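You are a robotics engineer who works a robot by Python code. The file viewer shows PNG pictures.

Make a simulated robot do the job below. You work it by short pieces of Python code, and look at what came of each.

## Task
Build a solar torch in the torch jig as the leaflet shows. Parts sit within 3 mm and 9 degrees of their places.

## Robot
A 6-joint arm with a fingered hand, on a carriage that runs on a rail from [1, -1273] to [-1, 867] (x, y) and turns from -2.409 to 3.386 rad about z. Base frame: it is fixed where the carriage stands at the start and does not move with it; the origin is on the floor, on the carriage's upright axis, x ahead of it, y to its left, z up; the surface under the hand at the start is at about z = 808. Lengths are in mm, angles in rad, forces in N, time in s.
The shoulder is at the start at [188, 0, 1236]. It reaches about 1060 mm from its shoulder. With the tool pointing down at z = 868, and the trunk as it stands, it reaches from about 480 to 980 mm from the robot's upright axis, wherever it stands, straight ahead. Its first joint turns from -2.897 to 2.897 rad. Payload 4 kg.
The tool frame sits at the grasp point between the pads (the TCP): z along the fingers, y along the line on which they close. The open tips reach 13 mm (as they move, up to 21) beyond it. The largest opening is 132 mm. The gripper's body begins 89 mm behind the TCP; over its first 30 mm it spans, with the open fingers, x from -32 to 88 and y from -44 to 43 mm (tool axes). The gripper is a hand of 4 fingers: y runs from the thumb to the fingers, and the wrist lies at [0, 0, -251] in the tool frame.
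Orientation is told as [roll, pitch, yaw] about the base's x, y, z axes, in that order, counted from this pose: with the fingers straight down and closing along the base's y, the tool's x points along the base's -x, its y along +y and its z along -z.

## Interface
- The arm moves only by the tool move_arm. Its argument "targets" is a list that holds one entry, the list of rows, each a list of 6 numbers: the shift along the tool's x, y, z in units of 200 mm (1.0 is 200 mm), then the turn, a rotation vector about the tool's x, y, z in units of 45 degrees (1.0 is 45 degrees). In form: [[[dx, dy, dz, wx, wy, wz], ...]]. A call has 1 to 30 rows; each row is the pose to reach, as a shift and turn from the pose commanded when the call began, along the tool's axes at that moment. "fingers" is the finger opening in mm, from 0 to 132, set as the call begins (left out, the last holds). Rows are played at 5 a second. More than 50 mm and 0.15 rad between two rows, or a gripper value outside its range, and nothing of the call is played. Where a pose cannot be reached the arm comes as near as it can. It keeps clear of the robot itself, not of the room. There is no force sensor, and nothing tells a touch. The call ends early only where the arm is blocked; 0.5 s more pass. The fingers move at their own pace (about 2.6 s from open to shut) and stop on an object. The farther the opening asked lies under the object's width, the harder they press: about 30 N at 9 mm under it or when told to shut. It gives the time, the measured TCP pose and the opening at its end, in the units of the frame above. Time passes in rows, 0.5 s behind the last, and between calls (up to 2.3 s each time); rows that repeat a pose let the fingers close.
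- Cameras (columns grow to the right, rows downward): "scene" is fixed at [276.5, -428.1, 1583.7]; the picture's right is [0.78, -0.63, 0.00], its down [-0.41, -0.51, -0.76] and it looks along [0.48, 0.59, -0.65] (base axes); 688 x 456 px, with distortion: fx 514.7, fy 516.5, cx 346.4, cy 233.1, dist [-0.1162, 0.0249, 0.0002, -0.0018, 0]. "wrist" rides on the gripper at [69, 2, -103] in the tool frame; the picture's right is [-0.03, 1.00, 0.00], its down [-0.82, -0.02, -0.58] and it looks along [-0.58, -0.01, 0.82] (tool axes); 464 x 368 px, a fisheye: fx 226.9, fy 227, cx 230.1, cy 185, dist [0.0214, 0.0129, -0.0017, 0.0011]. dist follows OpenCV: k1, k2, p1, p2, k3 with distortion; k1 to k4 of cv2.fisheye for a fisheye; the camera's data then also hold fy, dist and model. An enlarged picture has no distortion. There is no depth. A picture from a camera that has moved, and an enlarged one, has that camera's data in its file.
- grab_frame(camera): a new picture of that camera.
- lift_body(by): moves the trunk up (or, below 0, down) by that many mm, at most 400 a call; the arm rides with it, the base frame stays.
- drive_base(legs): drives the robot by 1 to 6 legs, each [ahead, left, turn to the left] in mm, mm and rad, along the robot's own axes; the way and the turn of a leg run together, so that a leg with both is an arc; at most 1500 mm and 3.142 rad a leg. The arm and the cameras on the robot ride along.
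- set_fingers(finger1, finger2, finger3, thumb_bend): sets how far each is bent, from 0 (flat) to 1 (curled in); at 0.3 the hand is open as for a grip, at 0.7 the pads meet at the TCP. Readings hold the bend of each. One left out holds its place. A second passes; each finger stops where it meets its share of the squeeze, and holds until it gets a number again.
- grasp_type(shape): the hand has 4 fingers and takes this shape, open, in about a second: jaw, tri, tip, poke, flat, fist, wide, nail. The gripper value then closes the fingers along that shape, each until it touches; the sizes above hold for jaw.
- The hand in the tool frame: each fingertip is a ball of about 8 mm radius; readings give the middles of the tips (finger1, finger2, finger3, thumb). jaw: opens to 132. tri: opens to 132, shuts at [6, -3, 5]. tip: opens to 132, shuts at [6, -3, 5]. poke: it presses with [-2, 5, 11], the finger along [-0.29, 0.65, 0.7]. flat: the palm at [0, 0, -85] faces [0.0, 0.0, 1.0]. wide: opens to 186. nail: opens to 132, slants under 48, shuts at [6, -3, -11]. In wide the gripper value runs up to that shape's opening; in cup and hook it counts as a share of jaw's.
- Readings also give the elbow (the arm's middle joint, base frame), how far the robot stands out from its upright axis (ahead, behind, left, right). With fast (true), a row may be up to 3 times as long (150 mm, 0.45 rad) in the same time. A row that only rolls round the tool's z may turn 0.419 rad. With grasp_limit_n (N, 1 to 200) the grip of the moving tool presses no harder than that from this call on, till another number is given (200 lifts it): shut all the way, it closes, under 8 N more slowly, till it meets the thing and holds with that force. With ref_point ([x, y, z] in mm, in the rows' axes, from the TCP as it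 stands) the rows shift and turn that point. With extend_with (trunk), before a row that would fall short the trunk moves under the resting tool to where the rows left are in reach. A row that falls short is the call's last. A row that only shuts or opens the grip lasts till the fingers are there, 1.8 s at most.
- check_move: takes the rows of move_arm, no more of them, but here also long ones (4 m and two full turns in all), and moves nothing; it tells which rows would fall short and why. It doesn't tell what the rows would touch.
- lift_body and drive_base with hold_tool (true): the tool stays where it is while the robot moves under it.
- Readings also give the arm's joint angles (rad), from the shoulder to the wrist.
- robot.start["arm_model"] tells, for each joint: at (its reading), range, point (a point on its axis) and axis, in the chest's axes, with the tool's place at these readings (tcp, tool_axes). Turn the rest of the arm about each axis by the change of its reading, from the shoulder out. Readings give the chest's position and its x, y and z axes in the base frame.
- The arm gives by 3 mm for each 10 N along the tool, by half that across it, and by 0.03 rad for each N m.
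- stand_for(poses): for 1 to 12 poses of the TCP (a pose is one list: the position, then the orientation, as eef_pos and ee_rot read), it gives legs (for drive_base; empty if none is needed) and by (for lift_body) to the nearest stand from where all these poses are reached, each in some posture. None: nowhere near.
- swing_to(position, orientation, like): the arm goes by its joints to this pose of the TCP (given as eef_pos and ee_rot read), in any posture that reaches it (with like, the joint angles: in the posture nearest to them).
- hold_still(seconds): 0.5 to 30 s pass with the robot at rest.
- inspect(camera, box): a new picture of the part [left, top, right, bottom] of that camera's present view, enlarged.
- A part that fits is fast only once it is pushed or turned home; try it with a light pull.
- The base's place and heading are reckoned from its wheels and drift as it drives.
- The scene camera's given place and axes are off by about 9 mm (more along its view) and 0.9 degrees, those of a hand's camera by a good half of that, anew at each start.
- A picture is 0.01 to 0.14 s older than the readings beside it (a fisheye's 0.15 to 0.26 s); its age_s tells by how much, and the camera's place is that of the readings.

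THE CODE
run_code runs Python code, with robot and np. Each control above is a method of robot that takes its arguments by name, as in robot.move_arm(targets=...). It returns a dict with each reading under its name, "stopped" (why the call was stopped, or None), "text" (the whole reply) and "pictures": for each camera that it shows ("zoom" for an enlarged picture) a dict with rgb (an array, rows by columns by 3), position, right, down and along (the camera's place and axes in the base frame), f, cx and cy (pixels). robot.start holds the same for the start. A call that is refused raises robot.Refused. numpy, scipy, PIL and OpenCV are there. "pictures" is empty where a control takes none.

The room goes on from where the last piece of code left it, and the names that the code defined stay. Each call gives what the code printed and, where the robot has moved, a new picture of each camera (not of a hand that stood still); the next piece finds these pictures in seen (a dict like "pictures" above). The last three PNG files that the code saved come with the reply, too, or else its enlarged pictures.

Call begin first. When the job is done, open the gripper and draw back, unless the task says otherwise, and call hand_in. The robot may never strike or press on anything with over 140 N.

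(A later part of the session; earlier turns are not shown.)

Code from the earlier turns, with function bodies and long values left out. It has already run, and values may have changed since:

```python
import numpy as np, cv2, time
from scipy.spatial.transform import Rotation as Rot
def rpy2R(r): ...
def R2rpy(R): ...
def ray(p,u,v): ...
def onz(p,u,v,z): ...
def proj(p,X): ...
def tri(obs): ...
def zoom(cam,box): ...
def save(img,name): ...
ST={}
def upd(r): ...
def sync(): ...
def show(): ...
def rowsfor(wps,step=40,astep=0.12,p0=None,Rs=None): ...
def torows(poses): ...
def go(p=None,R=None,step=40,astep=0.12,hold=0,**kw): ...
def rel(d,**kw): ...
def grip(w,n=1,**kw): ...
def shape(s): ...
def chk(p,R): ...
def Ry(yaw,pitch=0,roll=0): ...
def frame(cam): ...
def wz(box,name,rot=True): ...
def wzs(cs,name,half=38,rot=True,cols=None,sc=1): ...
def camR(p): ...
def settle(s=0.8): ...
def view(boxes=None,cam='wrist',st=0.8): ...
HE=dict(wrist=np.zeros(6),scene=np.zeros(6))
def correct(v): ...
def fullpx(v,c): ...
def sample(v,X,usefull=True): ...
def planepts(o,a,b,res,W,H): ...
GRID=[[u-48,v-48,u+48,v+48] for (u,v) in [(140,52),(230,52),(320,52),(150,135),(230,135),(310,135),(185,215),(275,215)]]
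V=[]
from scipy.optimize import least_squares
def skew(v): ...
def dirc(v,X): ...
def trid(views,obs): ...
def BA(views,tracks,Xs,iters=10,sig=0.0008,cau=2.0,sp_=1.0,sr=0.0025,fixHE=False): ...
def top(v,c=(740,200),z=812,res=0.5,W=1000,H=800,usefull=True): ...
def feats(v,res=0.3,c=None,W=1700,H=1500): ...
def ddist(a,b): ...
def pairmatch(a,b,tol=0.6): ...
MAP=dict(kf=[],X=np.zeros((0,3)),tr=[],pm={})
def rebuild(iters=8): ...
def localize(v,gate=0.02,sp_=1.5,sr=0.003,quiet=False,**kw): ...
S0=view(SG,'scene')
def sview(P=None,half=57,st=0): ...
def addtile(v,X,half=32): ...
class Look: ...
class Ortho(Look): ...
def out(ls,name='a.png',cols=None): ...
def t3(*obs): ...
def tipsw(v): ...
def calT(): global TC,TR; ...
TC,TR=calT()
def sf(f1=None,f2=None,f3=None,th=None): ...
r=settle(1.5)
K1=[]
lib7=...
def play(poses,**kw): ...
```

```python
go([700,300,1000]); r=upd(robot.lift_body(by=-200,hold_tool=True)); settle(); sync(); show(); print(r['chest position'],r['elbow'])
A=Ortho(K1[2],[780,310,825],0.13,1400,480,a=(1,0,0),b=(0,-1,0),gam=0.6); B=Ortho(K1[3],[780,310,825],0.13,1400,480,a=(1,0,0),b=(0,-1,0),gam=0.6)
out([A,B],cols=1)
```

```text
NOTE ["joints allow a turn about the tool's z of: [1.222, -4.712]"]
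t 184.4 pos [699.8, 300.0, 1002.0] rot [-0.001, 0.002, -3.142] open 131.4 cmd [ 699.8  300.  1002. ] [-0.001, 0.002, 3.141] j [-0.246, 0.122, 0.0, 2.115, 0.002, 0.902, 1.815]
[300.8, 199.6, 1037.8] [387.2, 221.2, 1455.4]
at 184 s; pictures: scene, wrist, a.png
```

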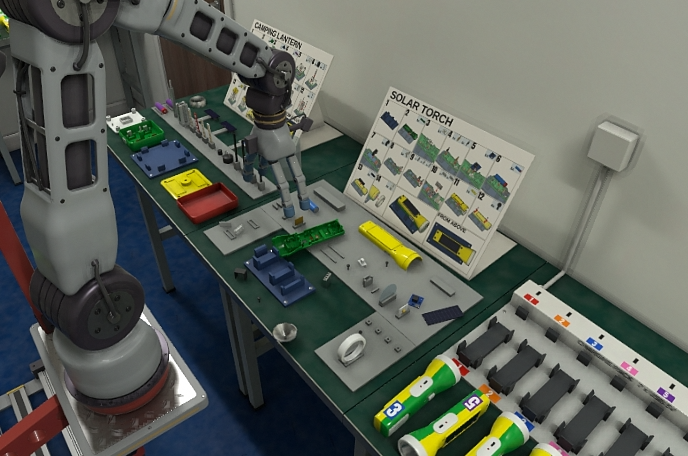

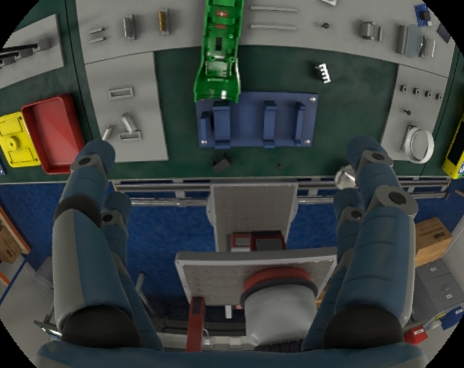

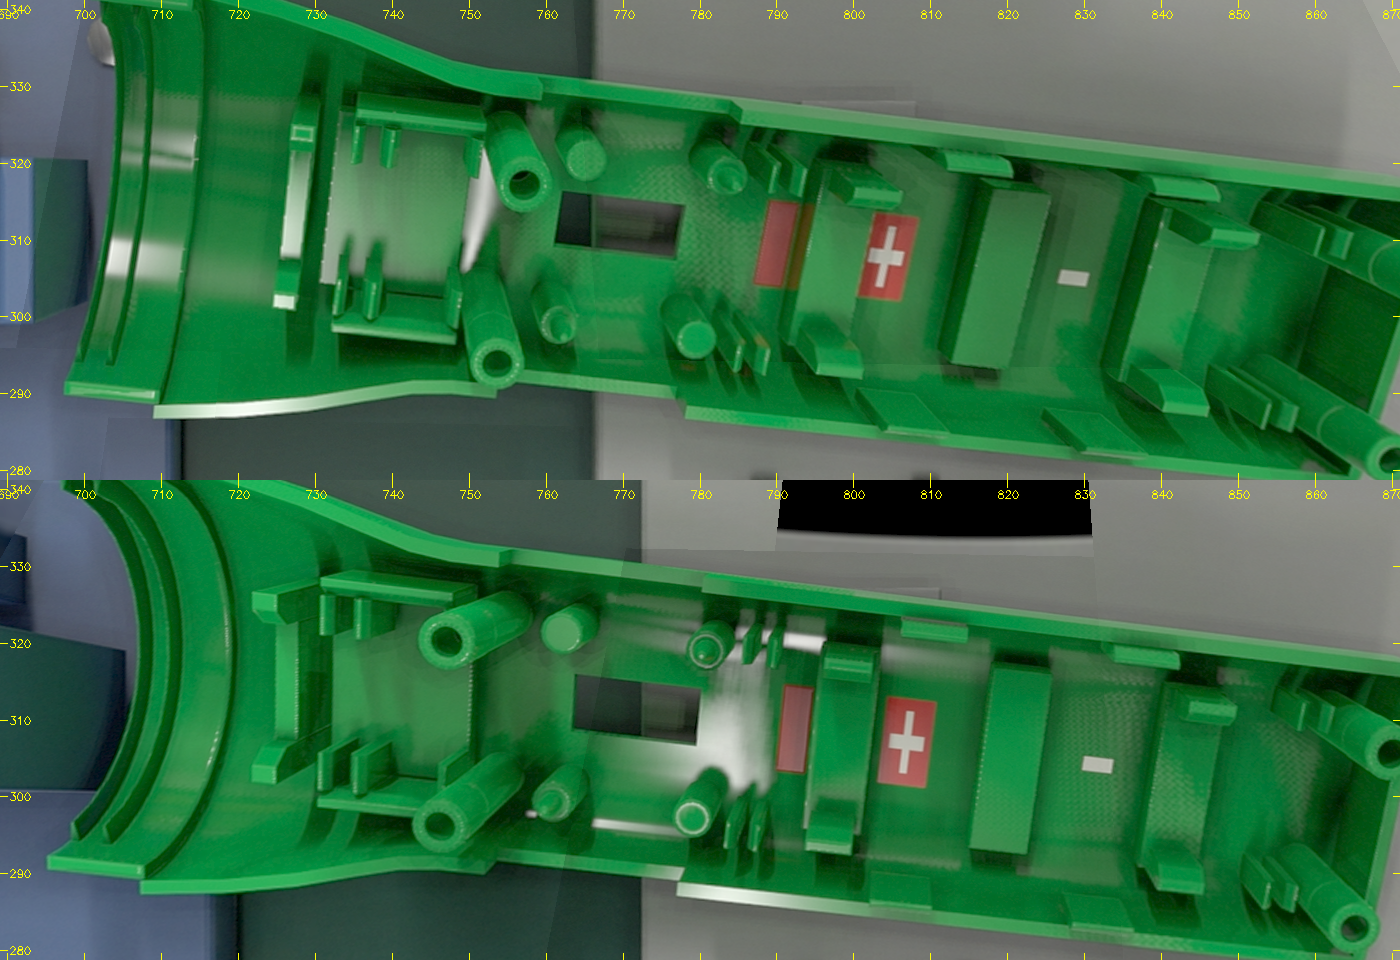

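```python
lib8=r'''
_play=play
def sweep(L,u,w,views,zr=(805,870),size=5,res=0.15,dz=0.2):
    n=int(size/res)|1; best=[]; zs=np.arange(zr[0],zr[1],dz); sc=[]
    Ps=np.concatenate([planepts(L.on(u,w,z),[1,0,0],[0,1,0],res,n,n) for z in zs],0)
    def nz(v):
        im,m=sample(v,Ps,False); a=np.sqrt(im.reshape(len(zs),-1,3).astype(float)); a-=a.mean(1,keepdims=True); a=a.reshape(len(zs),-1)
        return a/(np.linalg.norm(a,axis=1,keepdims=True)+1e-6), m.reshape(len(zs),-1).all(1)
    a,_=nz(L.v); each=[]
    for v in views:
        if v is L.v: continue
        b,m=nz(v); s=(a*b).sum(1)*m; sc.append(np.maximum(s,0)**3)
        if s.max()>0.7: each.append(round(zs[s.argmax()],1))
    k=np.sum(sc,0).argmax(); return L.on(u,w,zs[k]),each
'''
exec(lib8); open('lib.py','a').write(lib8)
import builtins
src=lib7.replace("'chest position','chest axes')","'chest position','chest axes',\"joints allow a turn about the tool's z of\")"); exec(src); open('lib.py','a').write(src)
for n,a,b in [('postL',(524,183),(447,160)),('postR',(497,363),(440,343)),('rearR',(1390,460),(1353,447)),('plus',(886,258),(907,262)),('minus',(1073,278),(1097,284)),('rimfrontR',(66,392),(49,388)),('notchR0',(497,397),(488,393)),('notchR1',(686,417),(677,415)),('notchL0',(541,84),(512,70)),('notchL1',(742,107),(704,95)),('pinL',(728,179),(706,171)),('pinR',(563,328),(548,327)),('bossL',(585,158),(562,151)),('bossR',(695,339),(692,338))]:
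    print(n,*t3((A,*a),(B,*b)),*sweep(B,*b,K1+[S0]))
print(sweep(B,1388,270,K1+[S0]))
J1=Ortho(K1[1],[670,290,840],0.15,700,520); J2=Ortho(K1[8],[670,290,840],0.15,700,520);J3=Look(S0,[670,265,835],0.2,700,520); J4=Look(K1[5],[670,265,835],0.2,700,520)
out([J1,J2,J3,J4],cols=2)
```

```text
postL [755.12 317.52 848.21] [0.04 0.04] [755.27 317.51 848.6 ] [np.float64(848.6), np.float64(848.4), np.float64(848.6), np.float64(848.6), np.float64(848.4), np.float64(848.6), np.float64(848.4)]
postR [752.47 296.56 843.01] [0.19 0.19] [752.6  296.75 843.2 ] [np.float64(843.2), np.float64(843.0), np.float64(843.2), np.float64(843.2), np.float64(843.0), np.float64(843.0), np.float64(843.2), np.float64(843.0)]
rearR [861.24 283.93 837.05] [0.13 0.13] [861.17 284.09 837.4 ] [np.float64(837.4), np.float64(837.6), np.float64(837.4), np.float64(837.4)]
plus [806.84 307.29 817.69] [0.13 0.13] [806.88 307.41 817.8 ] [np.float64(817.8), np.float64(818.0), np.float64(817.8)]
minus [832.7  304.42 816.46] [0.06 0.06] [832.73 304.48 816.4 ] [np.float64(816.4), np.float64(816.4), np.float64(816.2), np.float64(816.4)]
rimfrontR [698.96 290.99 830.59] [0.06 0.06] [698.82 290.93 830.4 ] [np.float64(830.0), np.float64(830.2), np.float64(830.4), np.float64(830.4), np.float64(830.2), np.float64(830.6), np.float64(830.4), np.float64(830.6)]
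notchR0 [753.48 290.11 828.18] [0.08 0.08] [753.63 290.21 828.6 ] [np.float64(828.4), np.float64(828.4), np.float64(828.8)]
notchR1 [777.62 287.41 827.99] [0.04 0.04] [777.61 287.37 828.  ] []
notchL0 [758.48 329.89 834.93] [0.33 0.33] [759.66 329.53 838.6 ] [np.float64(838.8)]
notchL1 [782.52 326.68 837.29] [0.06 0.06] [781.63 327.69 831.6 ] [np.float64(828.8), np.float64(845.8), np.float64(827.4), np.float64(837.4), np.float64(837.2), np.float64(831.2)]
pinL [781.99 317.98 832.41] [0.1 0.1] [781.88 318.17 831.6 ] []
pinR [761.65 298.82 829.74] [0.2 0.2] [760.9  298.62 827.2 ] []
bossL [764.11 320.52 832.62] [0.02 0.02] [764.05 320.57 832.4 ] []
bossR [779.2  297.2  826.04] [0.01 0.01] [779.36 297.21 827.  ] []
(array([863.55, 305.3 , 843.  ]), [np.float64(843.0), np.float64(843.0), np.float64(842.6)])
at 184 s; pictures: a.png
```

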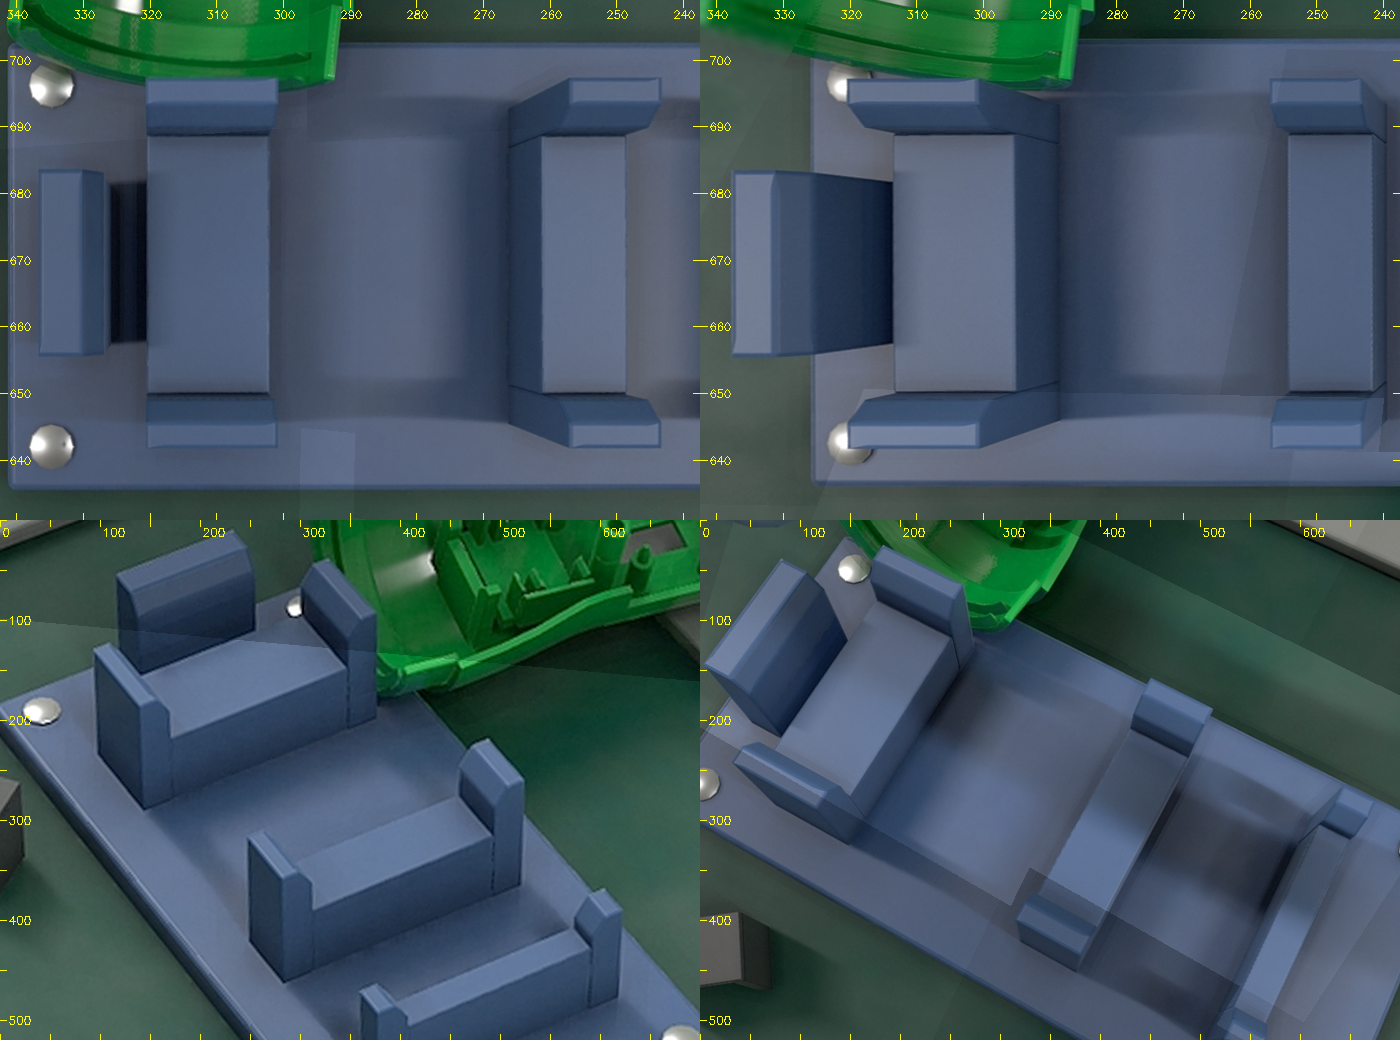

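```python
for n,a,b in [('sad1',(148,135),(193,135)),('sad1',(269,135),(315,135)),('sad1',(269,392),(315,391)),('stop',(40,170),(32,171)),('stop',(82,170),(79,171)),('stop',(40,354),(32,355)),('stopch',(103,172),(113,175)),('stopbase',(110,183),(193,183)),('cheek',(147,78),(148,79)),('cheek',(277,446),(279,446)),('sad2',(543,136),(588,136)),('sad2',(626,391),(672,391)),('cheek2',(570,79),(571,79)),('screw',(51,446),(149,442)),('plate',(9,488),(112,485))]:
    print(n,*t3((J1,*a),(J2,*b)))
fl,fr,rl,rr=map(np.array,([755.27,317.51,848.55],[752.6,296.75,843.15],[863.55,305.3,842.9],[861.17,284.09,837.45]))
# shell frame: Y towards tail, X lateral, Z up; origin = middle of the front post tops
Y=(rl+rr-fl-fr); Y/=np.linalg.norm(Y); X=(fr+rr-fl-rl); X-=Y*(X@Y); X/=np.linalg.norm(X); Z=np.cross(X,Y)
GR0=np.stack([X,Y,Z],1); GP0=(fl+fr)/2; print(GR0,GP0)
def toS(P): return (np.array(P)-GP0)@GR0
for n,P in dict(fl=fl,fr=fr,rl=rl,rr=rr,plus=[806.88,307.41,817.8],minus=[832.73,304.48,816.4],rimfR=[698.9,290.95,830.5],n0=[753.55,290.15,828.4],n1=[777.6,287.4,828.0],nL1=[782.52,326.68,837.29],pinL=[781.99,317.98,832.41],pinR=[761.65,298.82,829.74],bossL=[764.1,320.5,832.5]).items(): print(n,toS(P))
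def inframe(v,P,R):
    w=dict(v); w['C']=(v['C']-P)@R; w['Rc']=R.T@v['Rc']; return w
GV=[inframe(v,GP0,GR0) for v in K1+V+[S0]]
print([ (i,w['C'].round()) for i,w in enumerate(GV[:11])])
A=Ortho(GV[2],[0,35,-13],0.135,1400,460,a=(0,1,0),b=(1,0,0),gam=0.6); B=Ortho(GV[3],[0,35,-13],0.135,1400,460,a=(0,1,0),b=(1,0,0),gam=0.6)
out([A,B],cols=1)
```

```text
sad1 [690.15 320.33 827.98] [0.13 0.13]
sad1 [690.19 300.84 827.69] [0.14 0.14]
sad1 [648.87 300.84 827.67] [0.05 0.05]
stop [683.17 336.21 841.99] [0.05 0.05]
stop [683.28 330.07 840.76] [0.07 0.07]
stop [655.9  336.21 841.98] [0.05 0.05]
stopch [683.12 327.09 837.53] [0.26 0.26]
stopbase [683.36 326.93 816.38] [0.26 0.26]
cheek [697.19 320.37 839.77] [0.08 0.08]
cheek [641.95 300.82 839.5 ] [0.01 0.01]
sad2 [689.99 256.81 827.99] [0.13 0.13]
sad2 [648.96 243.33 827.71] [0.13 0.13]
cheek2 [697.12 256.83 839.75] [0. 0.]
screw [637.87 337.55 811.28] [0.04 0.04]
plate [630.06 345.17 809.53] [0.06 0.06]
[[-0.12  0.99  0.02]
 [-0.96 -0.11 -0.25]
 [-0.25 -0.05  0.97]] [753.93 307.13 845.85]
fl [-10.81   0.     0.02]
fr [10.81 -0.   -0.02]
rl [-11.01 109.12  -0.02]
rr [ 11.01 109.45   0.02]
plus [  0.17  53.95 -26.06]
minus [  0.15  80.01 -26.11]
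rimfR [ 26.14 -51.96 -11.95]
n0 [ 20.69   2.46 -12.6 ]
n1 [ 20.47  26.65 -11.77]
nL1 [-20.18  26.58 -12.6 ]
pinL [-10.55  27.3  -15.13]
pinR [ 11.03   9.44 -13.32]
bossL [-10.78   9.26 -16.07]
[(0, array([ 27., -88., 168.])), (1, array([-40., -97., 150.])), (2, array([-49., -22., 152.])), (3, array([-39.,  48., 159.])), (4, array([-33., -71., 154.])), (5, array([  43., -132.,  169.])), (6, array([-51., -73., 149.])), (7, array([-51.,   6., 154.])), (8, array([ 56., -82., 177.])), (9, array([ 55., -72., 176.])), (10, array([ 12., -78., 161.]))]
at 184 s; pictures: a.png
```

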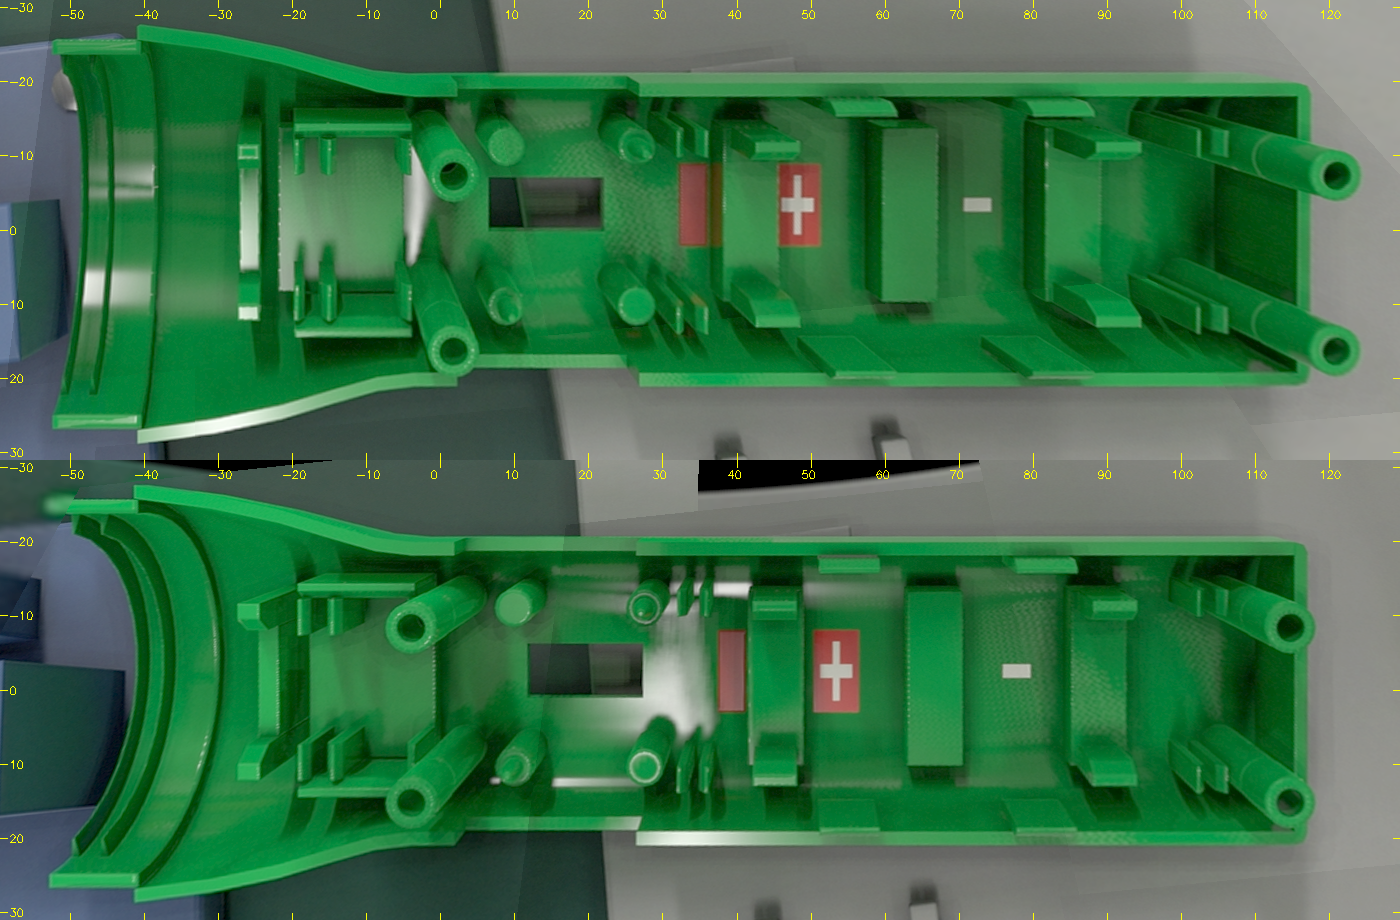

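```python
A=Ortho(K1[3],[810,290,811],0.2,600,500); B=Ortho(K1[4],[810,290,811],0.2,600,500); C=Look(S0,[810,295,820],0.2,600,500,gam=0.6); D=Look(K1[7],[810,305,820],0.2,600,500,gam=0.6)
out([A,B,C,D],cols=2)
X=MAP['X']; m=(X[:,0]>760)&(X[:,0]<900)&(X[:,2]<818); print(np.histogram(X[m,2],bins=np.arange(806,818,.5))[0])
m=(X[:,0]<755)&(X[:,1]>100)&(X[:,1]<350)&(X[:,2]<818); print(np.histogram(X[m,2],bins=np.arange(804,818,.5))[0])
```

```text
[ 0  2  2  0  6  8  7  2 10  7  5  4  4  5  3  4  4  3  5  9  5  4  3]
[0 0 0 1 1 1 0 3 5 1 5 2 6 6 7 3 1 2 1 0 1 0 1 2 0 0 0]
at 184 s; pictures: a.png
```

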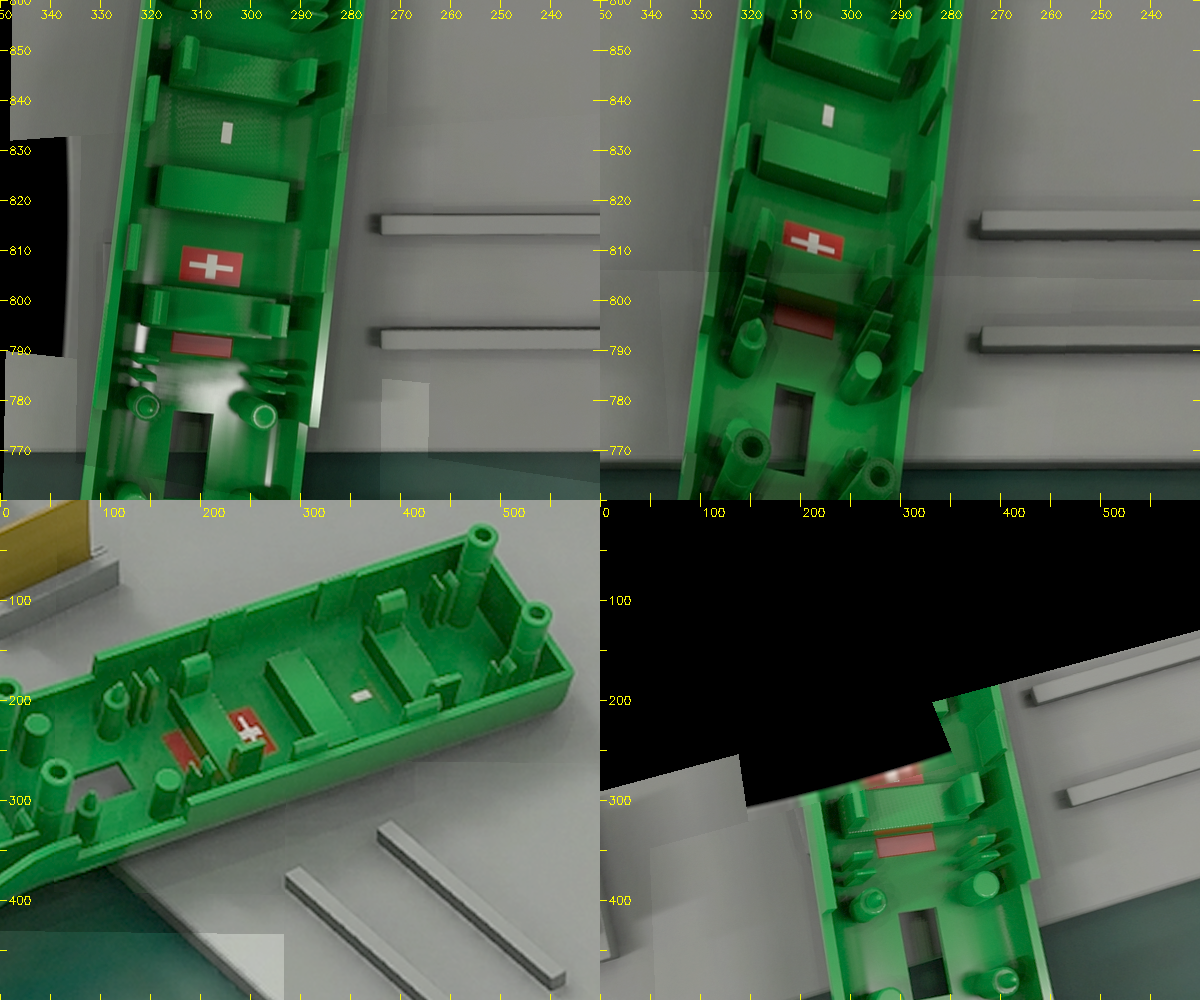

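```python
lib9=r'''
OFF=dict(p=np.zeros(3),R=np.eye(3))
def fix(st=0.8,boxes=None,quiet=False):
    v=view(boxes or GRID,st=st)
    v['Rc']=Rot.from_matrix([v['Rc'],OFF['R']@v['cR']@TR]).mean().as_matrix(); v['C']=(v['C']+v['cp']+OFF['p']+OFF['R']@v['cR']@TC)/2
    localize(v,quiet=quiet); ST['v']=v
    if v['ninl']>=8: OFF['p']=v['tp']-v['cp']; OFF['R']=v['tR']@v['cR'].T
    else: print('WEAK FIX')
    return v
def tpose(): return ST['cp']+OFF['p'], OFF['R']@ST['cR']
def mv(p=None,R=None,**kw):
    a,A=tpose(); p=a if p is None else np.array(p,float); R=A if R is None else R
    return go(p-OFF['p'],OFF['R'].T@R,**kw)
def servo(p,R,n=2,tol=0.25,**kw):
    for i in range(n):
        mv(p,R,**kw); v=fix()
        if np.linalg.norm(v['tp']-p)<tol: break
    print('servo err',v['tp']-p,np.degrees(Rot.from_matrix(v['tR']@R.T).as_rotvec())); return v
def sf(f1=None,f2=None,f3=None,th=None):
    kw={k:float(x) for k,x in zip(('finger1','finger2','finger3','thumb_bend'),(f1,f2,f3,th)) if x is not None}
    return upd(robot.set_fingers(**kw))
def fing(): r=ST['r']; print('tips',r['fingertips'],'bend',r['bend'],'open',r['opening'])
def inframe(v,P,R):
    w=dict(v); w['C']=(v['C']-P)@R; w['Rc']=R.T@v['Rc']; return w
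'''
exec(lib9); open('lib.py','a').write(lib9)
TC,TR=calT(); SC=[S0['C'],S0['Rc']]
Rg=np.stack([GR0[:,1],GR0[:,0],-GR0[:,2]],1); Pg=GP0+GR0@[0,68.7,-9.9]; print(Pg,np.degrees(R2rpy(Rg)))
mv(Pg+GR0[:,2]*90,Rg,fingers=54); fix()
v=servo(Pg+GR0[:,2]*32,Rg); s=sview([Pg]); addtile(v,Pg,60); fing()
tg=Pg+np.array(v['r']['fingertips'])@Rg.T
out([Look(v,Pg,0.2,600,500).ball(tipsw(v),8).ball(tg,8,(255,255,0)),Look(s,Pg+[0,0,15],0.2,600,500).ball(tipsw(v),8).ball(tg,8,(255,255,0))])
```

```text
[  69.76    0.69 -101.54] [1.08 1.21 0.54]
[821.88 301.81 832.71] [-14.39  -2.98 173.46]
loc n 16 / 19 med 0.00063 tool [821.65 278.45 919.14] [-14.43  -3.09 173.55] tool-cmd [-2.18 -0.62 -0.62]
loc n 9 / 12 med 0.00075 tool [823.   294.16 864.53] [-14.27  -3.12 173.55] tool-cmd [-1.76 -0.19  0.25]
loc n 10 / 14 med 0.00060 tool [822.34 293.3  863.51] [-14.34  -3.09 173.57] tool-cmd [-1.99 -0.61  0.1 ]
servo err [-0.23 -0.42 -0.15] [-0.04  0.12  0.12]
tips [[18.1, 35.3, 5.4], [-18.1, 34.9, 5.5], [-18.3, -34.6, 4.7], [17.7, -35.0, 5.9]] bend [0.54, 0.54, 0.54, 0.54] open 53.4
at 189 s; pictures: scene, wrist, a.png
```

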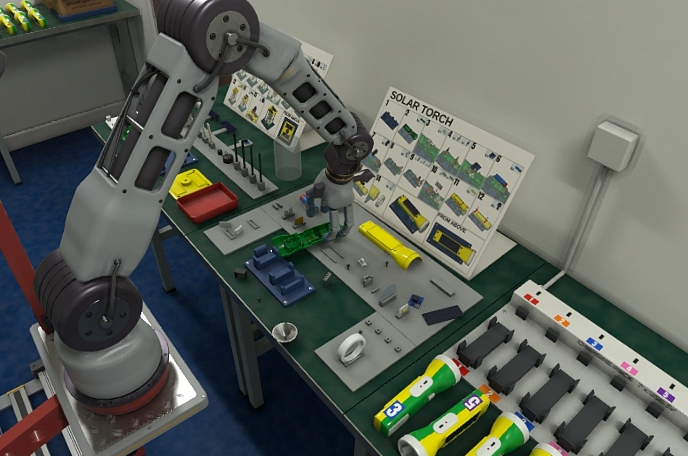

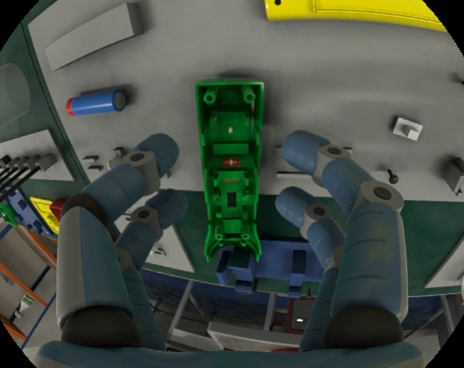

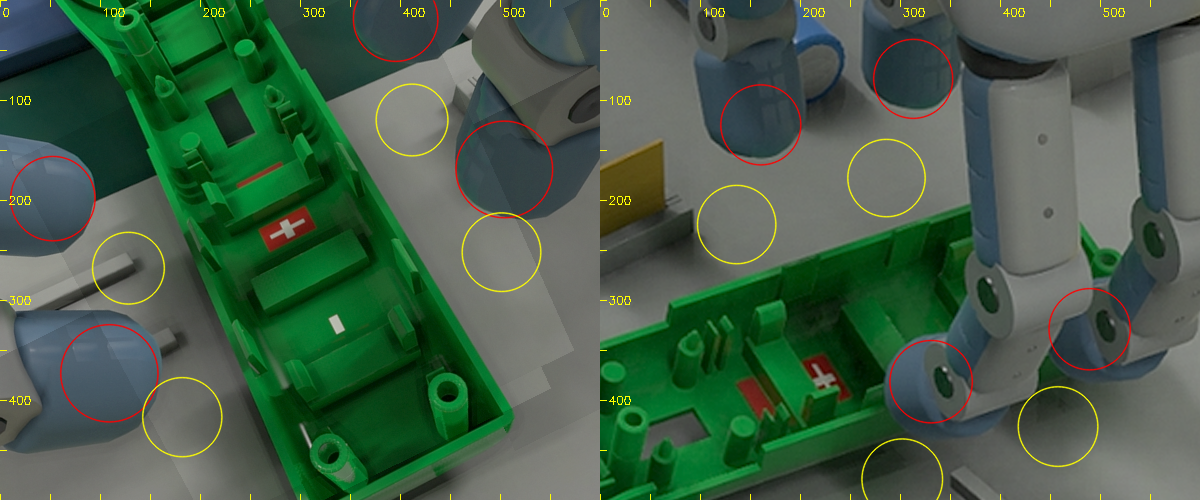

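```python
mv(Pg,Rg,step=8); v=fix(); 
grip(36,8,grasp_limit_n=12); grip(25,8); fing(); v=fix(); s=sview([Pg]); addtile(v,Pg,60)
def gmodel(P,R):
    return [P+R@np.array(q,float) for q in ([-10.9,0,0],[10.9,0,0],[-10.9,109.3,0],[10.9,109.3,0],[0,53.95,-26.1],[0,80,-26.1],[20.7,116.7,-12.2],[-20.7,116.7,-12.2],[26.2,-52,-12.2],[-26.2,-52,-12.2])]
out([Look(v,Pg,0.2,600,500).ball(tipsw(v),8).dots(gmodel(GP0,GR0),(255,255,0)),Look(s,Pg+[-20,0,5],0.25,600,500).ball(tipsw(v),8).dots(gmodel(GP0,GR0),(255,255,0))])
```

```text
loc n 5 / 6 med 0.00093 tool [821.93 301.31 832.18] [-14.44  -2.78 173.29] tool-cmd [-1.94 -1.12 -0.43]
WEAK FIX
tips [[18.2, 26.1, 4.9], [-18.7, 26.0, 5.0], [-17.7, -26.2, 4.2], [18.0, -25.7, 5.3]] bend [0.59, 0.6, 0.59, 0.59] open 37.6
loc n 5 / 7 med 0.00133 tool [822.41 301.38 832.16] [-14.46  -2.71 173.48] tool-cmd [-1.45 -1.05 -0.45]
WEAK FIX
at 197 s; pictures: scene, wrist, a.png
```

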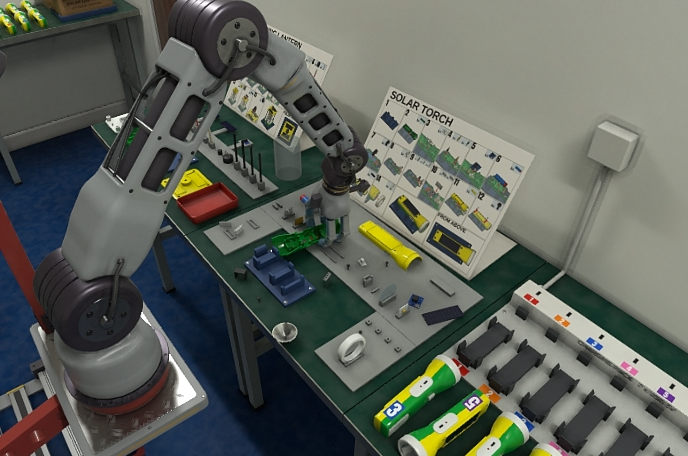

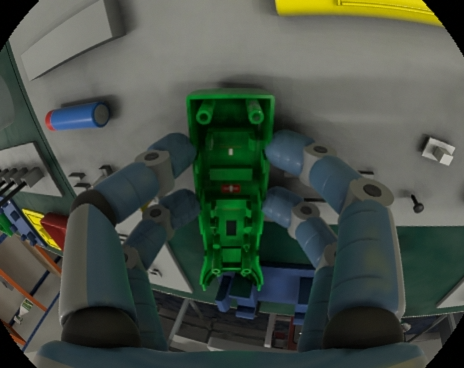

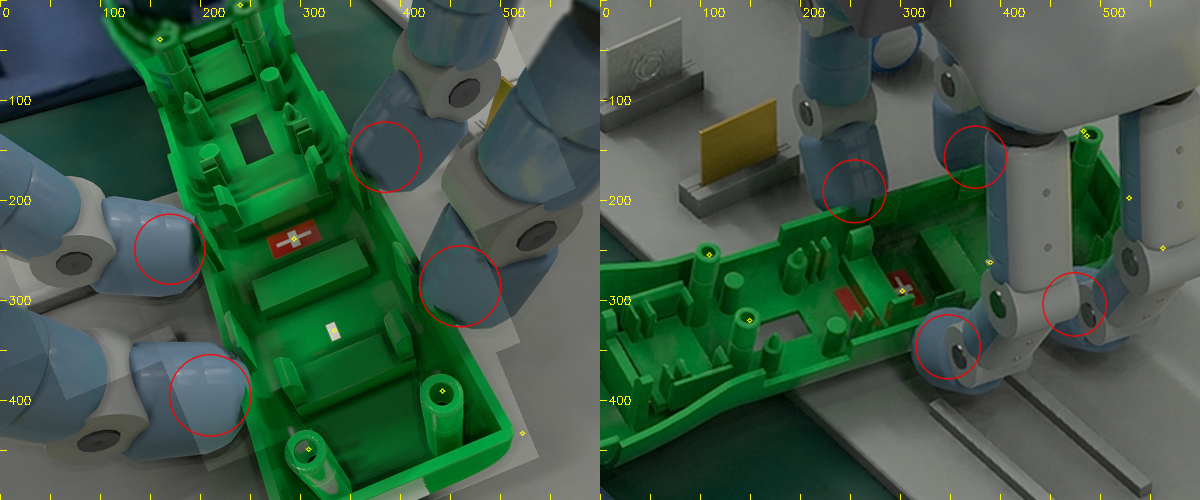

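```python
mv(Pg+[2,0,12],step=3); mv(Pg+[4,0,75],step=10); fing()
mv([740,290,925],Ry(-135),step=20,astep=0.1); mv([669.55,277,905],Ry(-90),step=20,astep=0.1); v=fix(); fing()
s=sview([[669.5,250,890],[669.5,190,890]]); 
Ph=v['tp']+v['tR']@(Rg.T@(GP0-Pg)); Rh=v['tR']@Rg.T@GR0
addtile(v,Ph,40)
L1=Look(v,Ph+Rh@[0,60,-15],0.2,600,700).dots(gmodel(Ph,Rh),(255,255,0)); L2=Look(s,Ph+Rh@[0,35,-15],0.22,800,700).dots(gmodel(Ph,Rh),(255,255,0)).ball(tipsw(v),8); out([L1,L2])
```

```text
tips [[18.2, 26.1, 4.9], [-18.7, 26.0, 5.0], [-17.7, -26.2, 4.2], [18.0, -25.7, 5.3]] bend [0.59, 0.6, 0.59, 0.59] open 37.6
loc n 9 / 12 med 0.00034 tool [671.45 277.11 904.76] [  0.27   0.02 -90.38] tool-cmd [-0.09 -0.51 -0.14]
tips [[18.2, 26.1, 4.9], [-18.7, 26.0, 5.0], [-17.7, -26.2, 4.2], [18.0, -25.7, 5.3]] bend [0.59, 0.6, 0.59, 0.59] open 37.6
at 205 s; pictures: scene, wrist, a.png
```

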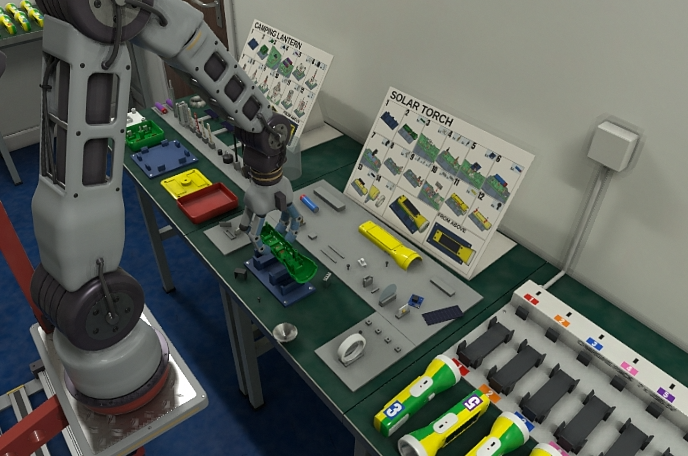

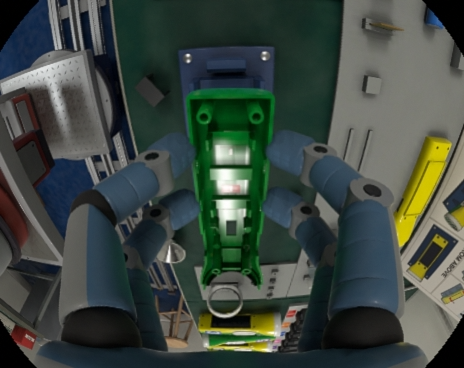

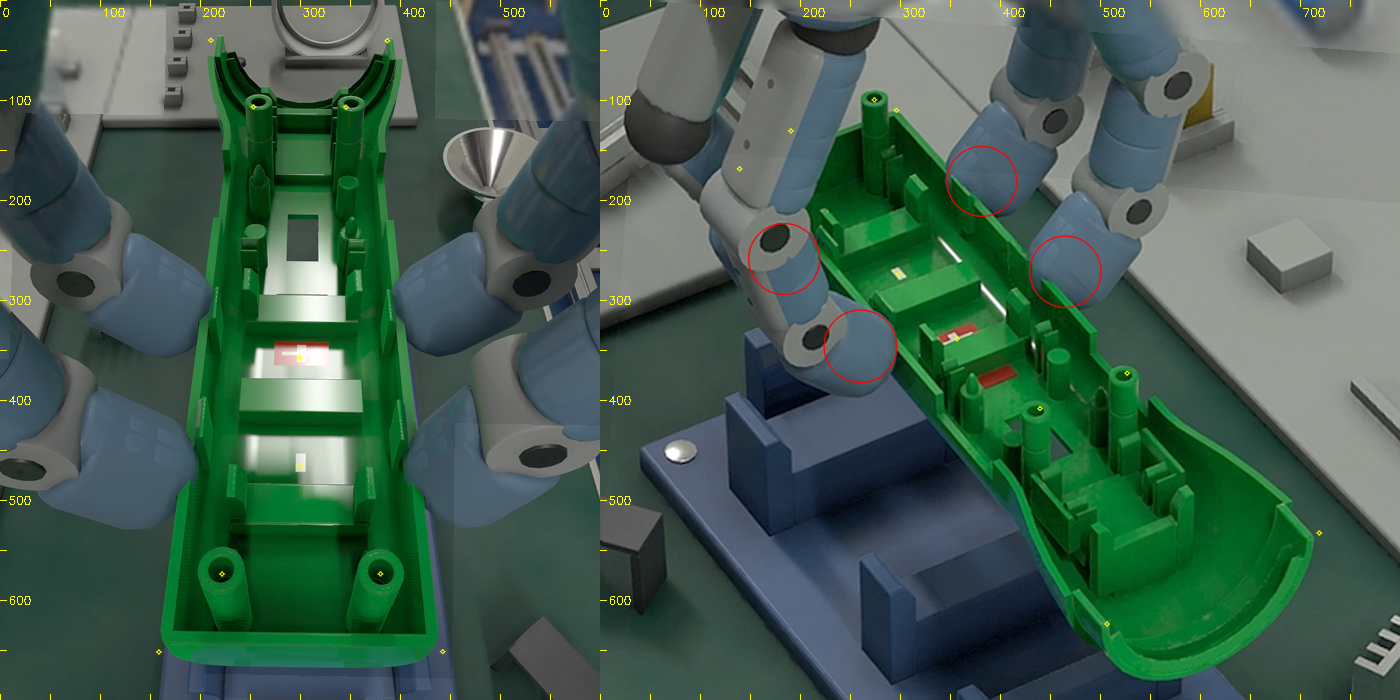

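```python
libA=r'''
def fitpose(P,R,obs,sp_=5,sr=0.1):
    def f(x):
        Q=Rot.from_rotvec(x[3:]).as_matrix()@R; r=[]
        for L,q,uv in obs: r+=list((L.px(P+x[:3]+Q@np.array(q,float))[0]-uv))
        return np.concatenate([r,x[:3]/sp_,x[3:]/sr])
    o=least_squares(f,np.zeros(6),x_scale=[1,1,1,.02,.02,.02]); x=o.x
    print('fit',x[:3],np.degrees(x[3:]),'res',o.fun[:-6].round(1)); return P+x[:3],Rot.from_rotvec(x[3:]).as_matrix()@R
def inhand(v,P,R): return v['tR'].T@(P-v['tp']), v['tR'].T@R
def toolfor(h,P,R):
    T=R@h[1].T; return np.array(P,float)-T@h[0], T
'''
exec(libA); open('lib.py','a').write(libA)
Ph,Rh=fitpose(Ph,Rh,[(L1,(10.9,0,0),(259,102)),(L1,(-10.9,0,0),(353,103)),(L1,(10.9,109.3,0),(220,570)),(L1,(-10.9,109.3,0),(380,570)),(L1,(0,80,-26.1),(301,462)),(L2,(10.9,109.3,0),(274,98)),(L2,(10.9,0,0),(524,374)),(L2,(-10.9,0,0),(436,410)),(L2,(0,80,-26.1),(299,274))])
h=inhand(v,Ph,Rh); print(h)
GP=np.array([669.55,209.9,856.0]); GR=np.eye(3)
p,R=toolfor(h,GP+[0,-0.3,17],GR); v=servo(p,R,step=8); s=sview([[669.5,270,850],[669.5,200,850]])
Ph=v['tp']+v['tR']@h[0]; Rh=v['tR']@h[1]
L1=Look(v,Ph+Rh@[0,75,-15],0.2,600,600).dots(gmodel(Ph,Rh),(255,255,0)); L2=Look(s,Ph+Rh@[0,35,-15],0.22,800,600).dots(gmodel(Ph,Rh),(255,255,0)); out([L1,L2])
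```

```text
fit [-1.33 -0.4   0.65] [-0.13 -0.17 -0.73] res [-0.5  0.4 -1.8  0.6  1.2 -1.6 -0.3  0.4 -0.3  0.2  1.3  1.1 -1.2 -0.1 -1.1 -1.2 -0.4 -0.6]
(array([-69.11,  -1.33, -10.56]), array([[-0.01,  1.  ,  0.  ],
       [ 1.  ,  0.01, -0.  ],
       [-0.  ,  0.  , -1.  ]]))
loc n 6 / 8 med 0.00056 tool [669.87 278.5  862.45] [ -0.07   0.21 -89.22] tool-cmd [-0.18 -0.76 -0.28]
WEAK FIX
loc n 6 / 8 med 0.00036 tool [669.83 278.57 862.52] [ -0.07   0.21 -89.23] tool-cmd [-0.23 -0.68 -0.22]
WEAK FIX
servo err [-0.14 -0.18 -0.08] [ 0.08 -0.1   0.05]
at 209 s; pictures: scene, wrist, a.png
```

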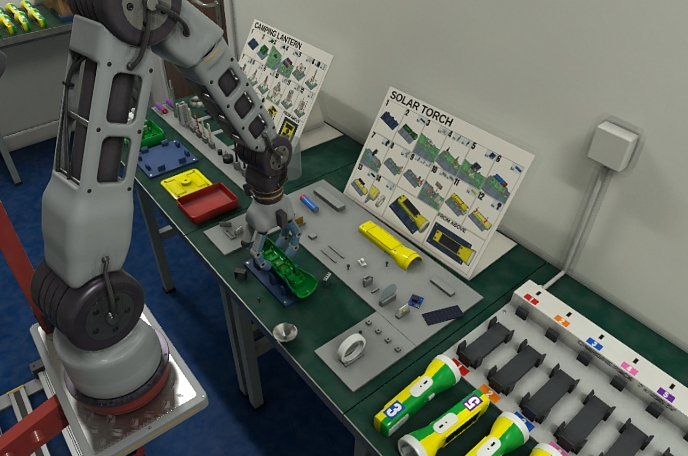

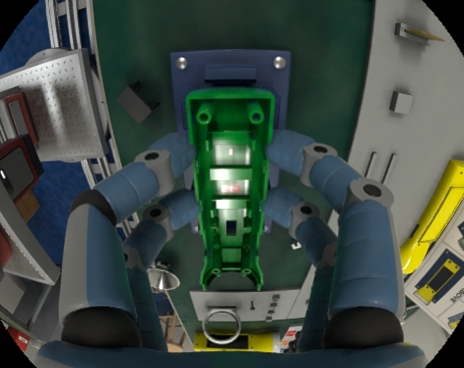

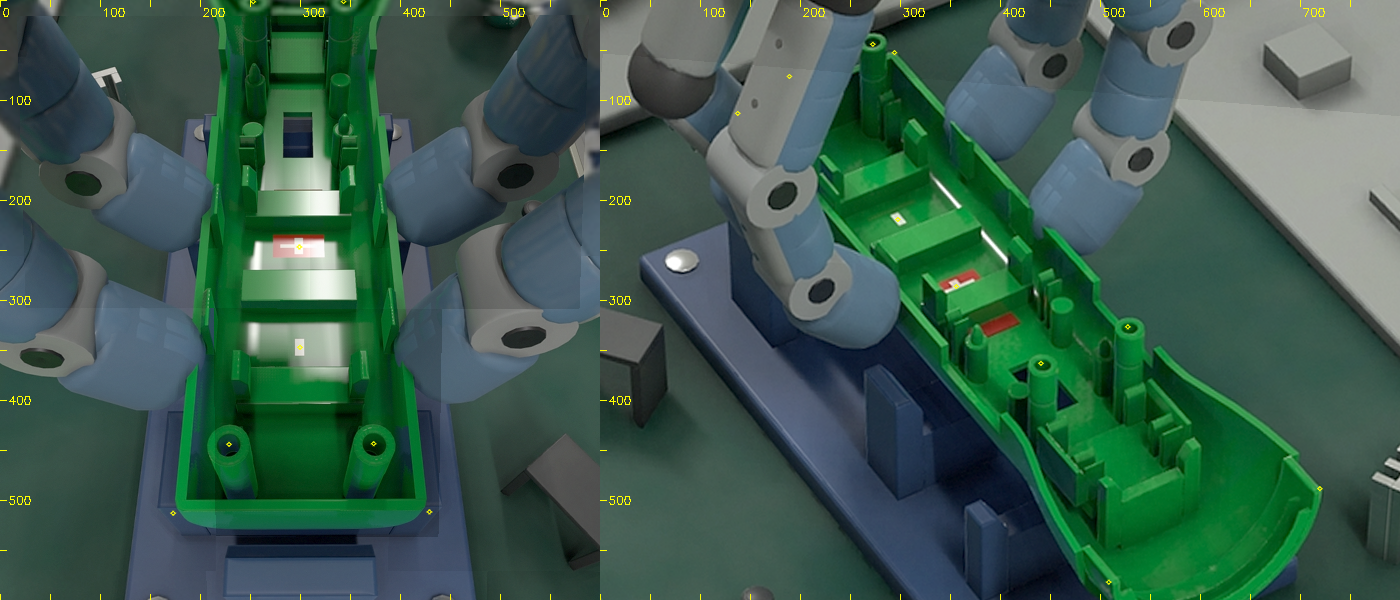

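```python
p,R=toolfor(h,GP+[0,0.1,6.0],GR); mv(p,R,step=2); settle(0.5)
grip(44,5); grip(56,4); rel([0,0,45],step=8); grip(132,8)
mv([669.5,200,915],Ry(-90)); v=fix(); s=sview([[669.5,280,840],[669.5,200,840]])
out([Ortho(v,[669.5,245,843.8],0.15,1400,440).dots(gmodel(GP,GR),(255,255,0)),Look(s,GP+[0,35,-15],0.22,900,600).dots(gmodel(GP,GR),(255,255,0))],cols=1)
```

```text
loc n 53 / 62 med 0.00029 tool [668.68 200.54 914.78] [ -0.01   0.24 -89.59] tool-cmd [-0.9   0.03 -0.36]
at 220 s; pictures: scene, wrist, a.png
```

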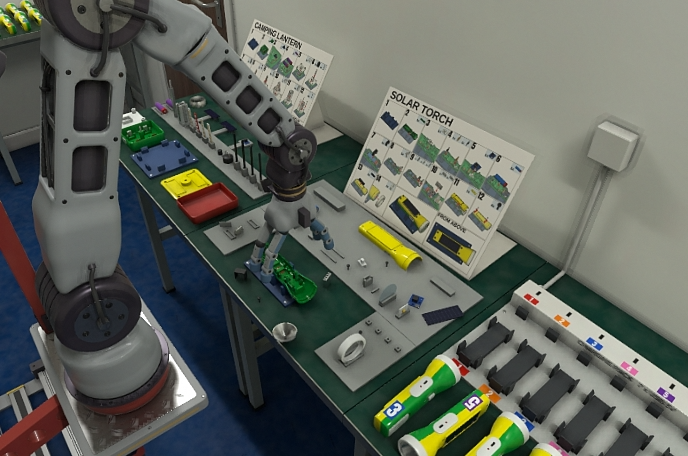

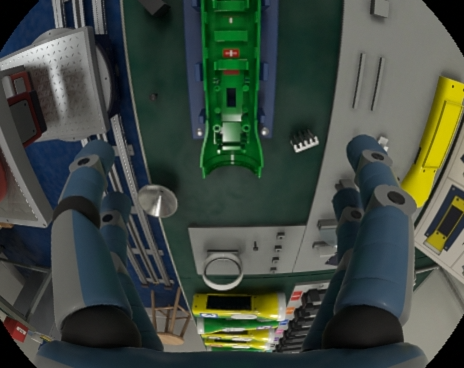

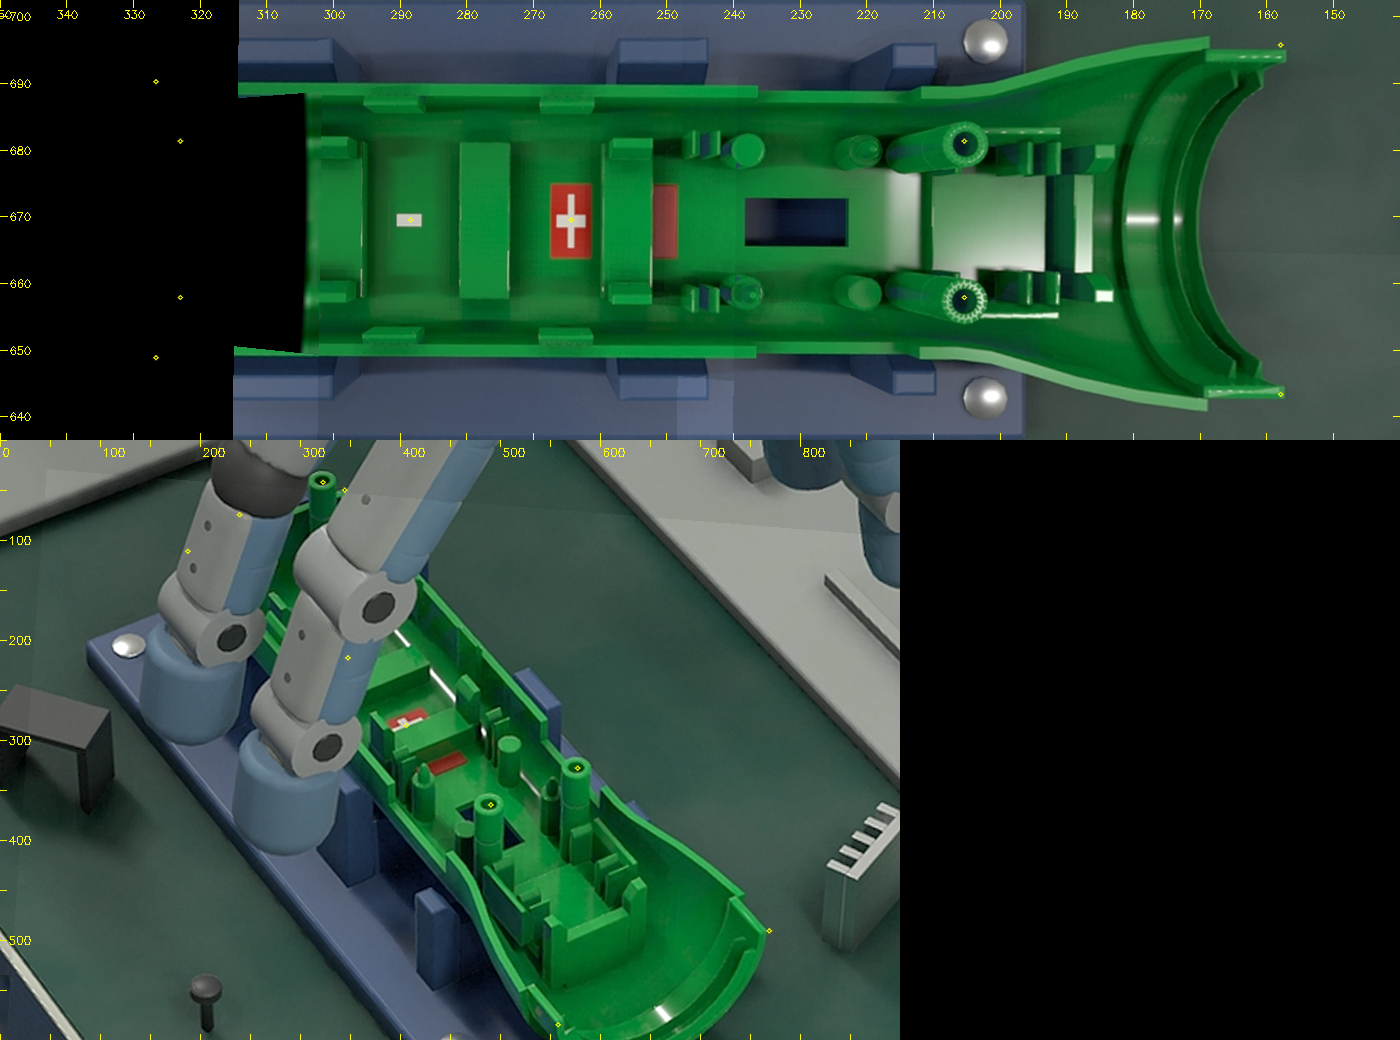

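```python
GRID=[[u-48,w-48,u+48,w+48] for (u,w) in [(60,90),(400,90),(140,52),(230,52),(320,52),(150,135),(230,135),(310,135),(185,215),(275,215),(230,290)]]
K2=[]
for p,a in [((669.5,130,885),(-90,0,0)),((669.5,180,885),(-90,0,0)),((669.5,240,885),(-90,0,0)),((669.5,290,885),(-90,0,0)),((700,200,885),(-135,0,0)),((600,280,885),(-180,0,0)),((650,200,885),(-180,0,0)),((650,290,885),(-180,0,0)),((680,260,885),(-240,0,0)),((680,170,885),(-240,0,0)),((700,200,885),(-45,0,0)),((690,280,885),(0,0,0)),((690,190,885),(0,0,0)),((740,240,885),(0,0,0)),((680,230,885),(60,0,0))]:
    if abs(np.degrees(Rot.from_matrix(ST['cR'].T@Ry(*a)).magnitude()))>100: mv([690,220,900],Ry(-140))
    mv(p,Ry(*a)); K2.append(fix())
save(np.zeros((8,8,3)),'a.png')
```

```text
loc n 38 / 57 med 0.00098 tool [669.59 129.99 885.31] [ -0.02  -0.16 -90.27] tool-cmd [-0.81  0.02 -0.05]
loc n 47 / 56 med 0.00066 tool [670.18 180.42 885.18] [  0.05  -0.22 -90.3 ] tool-cmd [-0.13  0.44  0.12]
loc n 30 / 33 med 0.00040 tool [667.82 239.92 883.62] [  0.01   0.28 -89.8 ] tool-cmd [-1.81  0.35 -1.26]
loc n 35 / 37 med 0.00034 tool [670.69 289.31 885.31] [  0.01   0.12 -89.8 ] tool-cmd [-0.62 -0.33 -0.95]
loc n 29 / 49 med 0.00124 tool [700.04 200.23 886.13] [   0.1    -0.25 -135.08] tool-cmd [-0.58 -0.1   0.18]
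loc n 17 / 19 med 0.00053 tool [600.42 279.49 884.49] [ -0.07  -0.38 179.87] tool-cmd [-0.16 -0.61 -0.33]
loc n 34 / 41 med 0.00048 tool [649.14 199.64 885.45] [   0.28    0.24 -179.68] tool-cmd [-1.03 -0.98  0.12]
loc n 36 / 43 med 0.00053 tool [649.82 289.64 883.89] [ -0.09   0.04 179.79] tool-cmd [-1.21 -1.34 -0.99]
loc n 14 / 19 med 0.00096 tool [679.95 259.83 885.35] [ -0.22  -0.31 120.32] tool-cmd [-1.27 -1.51 -0.64]
loc n 28 / 42 med 0.00084 tool [680.72 171.31 885.45] [  0.03   0.19 119.84] tool-cmd [-0.55 -0.2  -0.19]
loc n 47 / 58 med 0.00053 tool [699.41 200.69 884.89] [  0.17  -0.16 -45.18] tool-cmd [-1.14  0.49 -0.3 ]
loc n 12 / 16 med 0.00052 tool [689.62 279.05 884.88] [-0.08  0.04  0.05] tool-cmd [-1.52 -0.45 -0.42]
loc n 33 / 48 med 0.00073 tool [690.39 190.98 884.77] [-0.17  0.02  0.03] tool-cmd [-1.12  0.53 -0.65]
loc n 62 / 78 med 0.00064 tool [740.13 239.98 885.77] [ 0.17  0.35 -0.11] tool-cmd [-1.    0.51  0.11]
loc n 27 / 29 med 0.00037 tool [679.95 228.77 885.  ] [ 0.2 -0.1 60.2] tool-cmd [-1.04 -0.73  0.11]
at 257 s; pictures: scene, wrist, a.png
```

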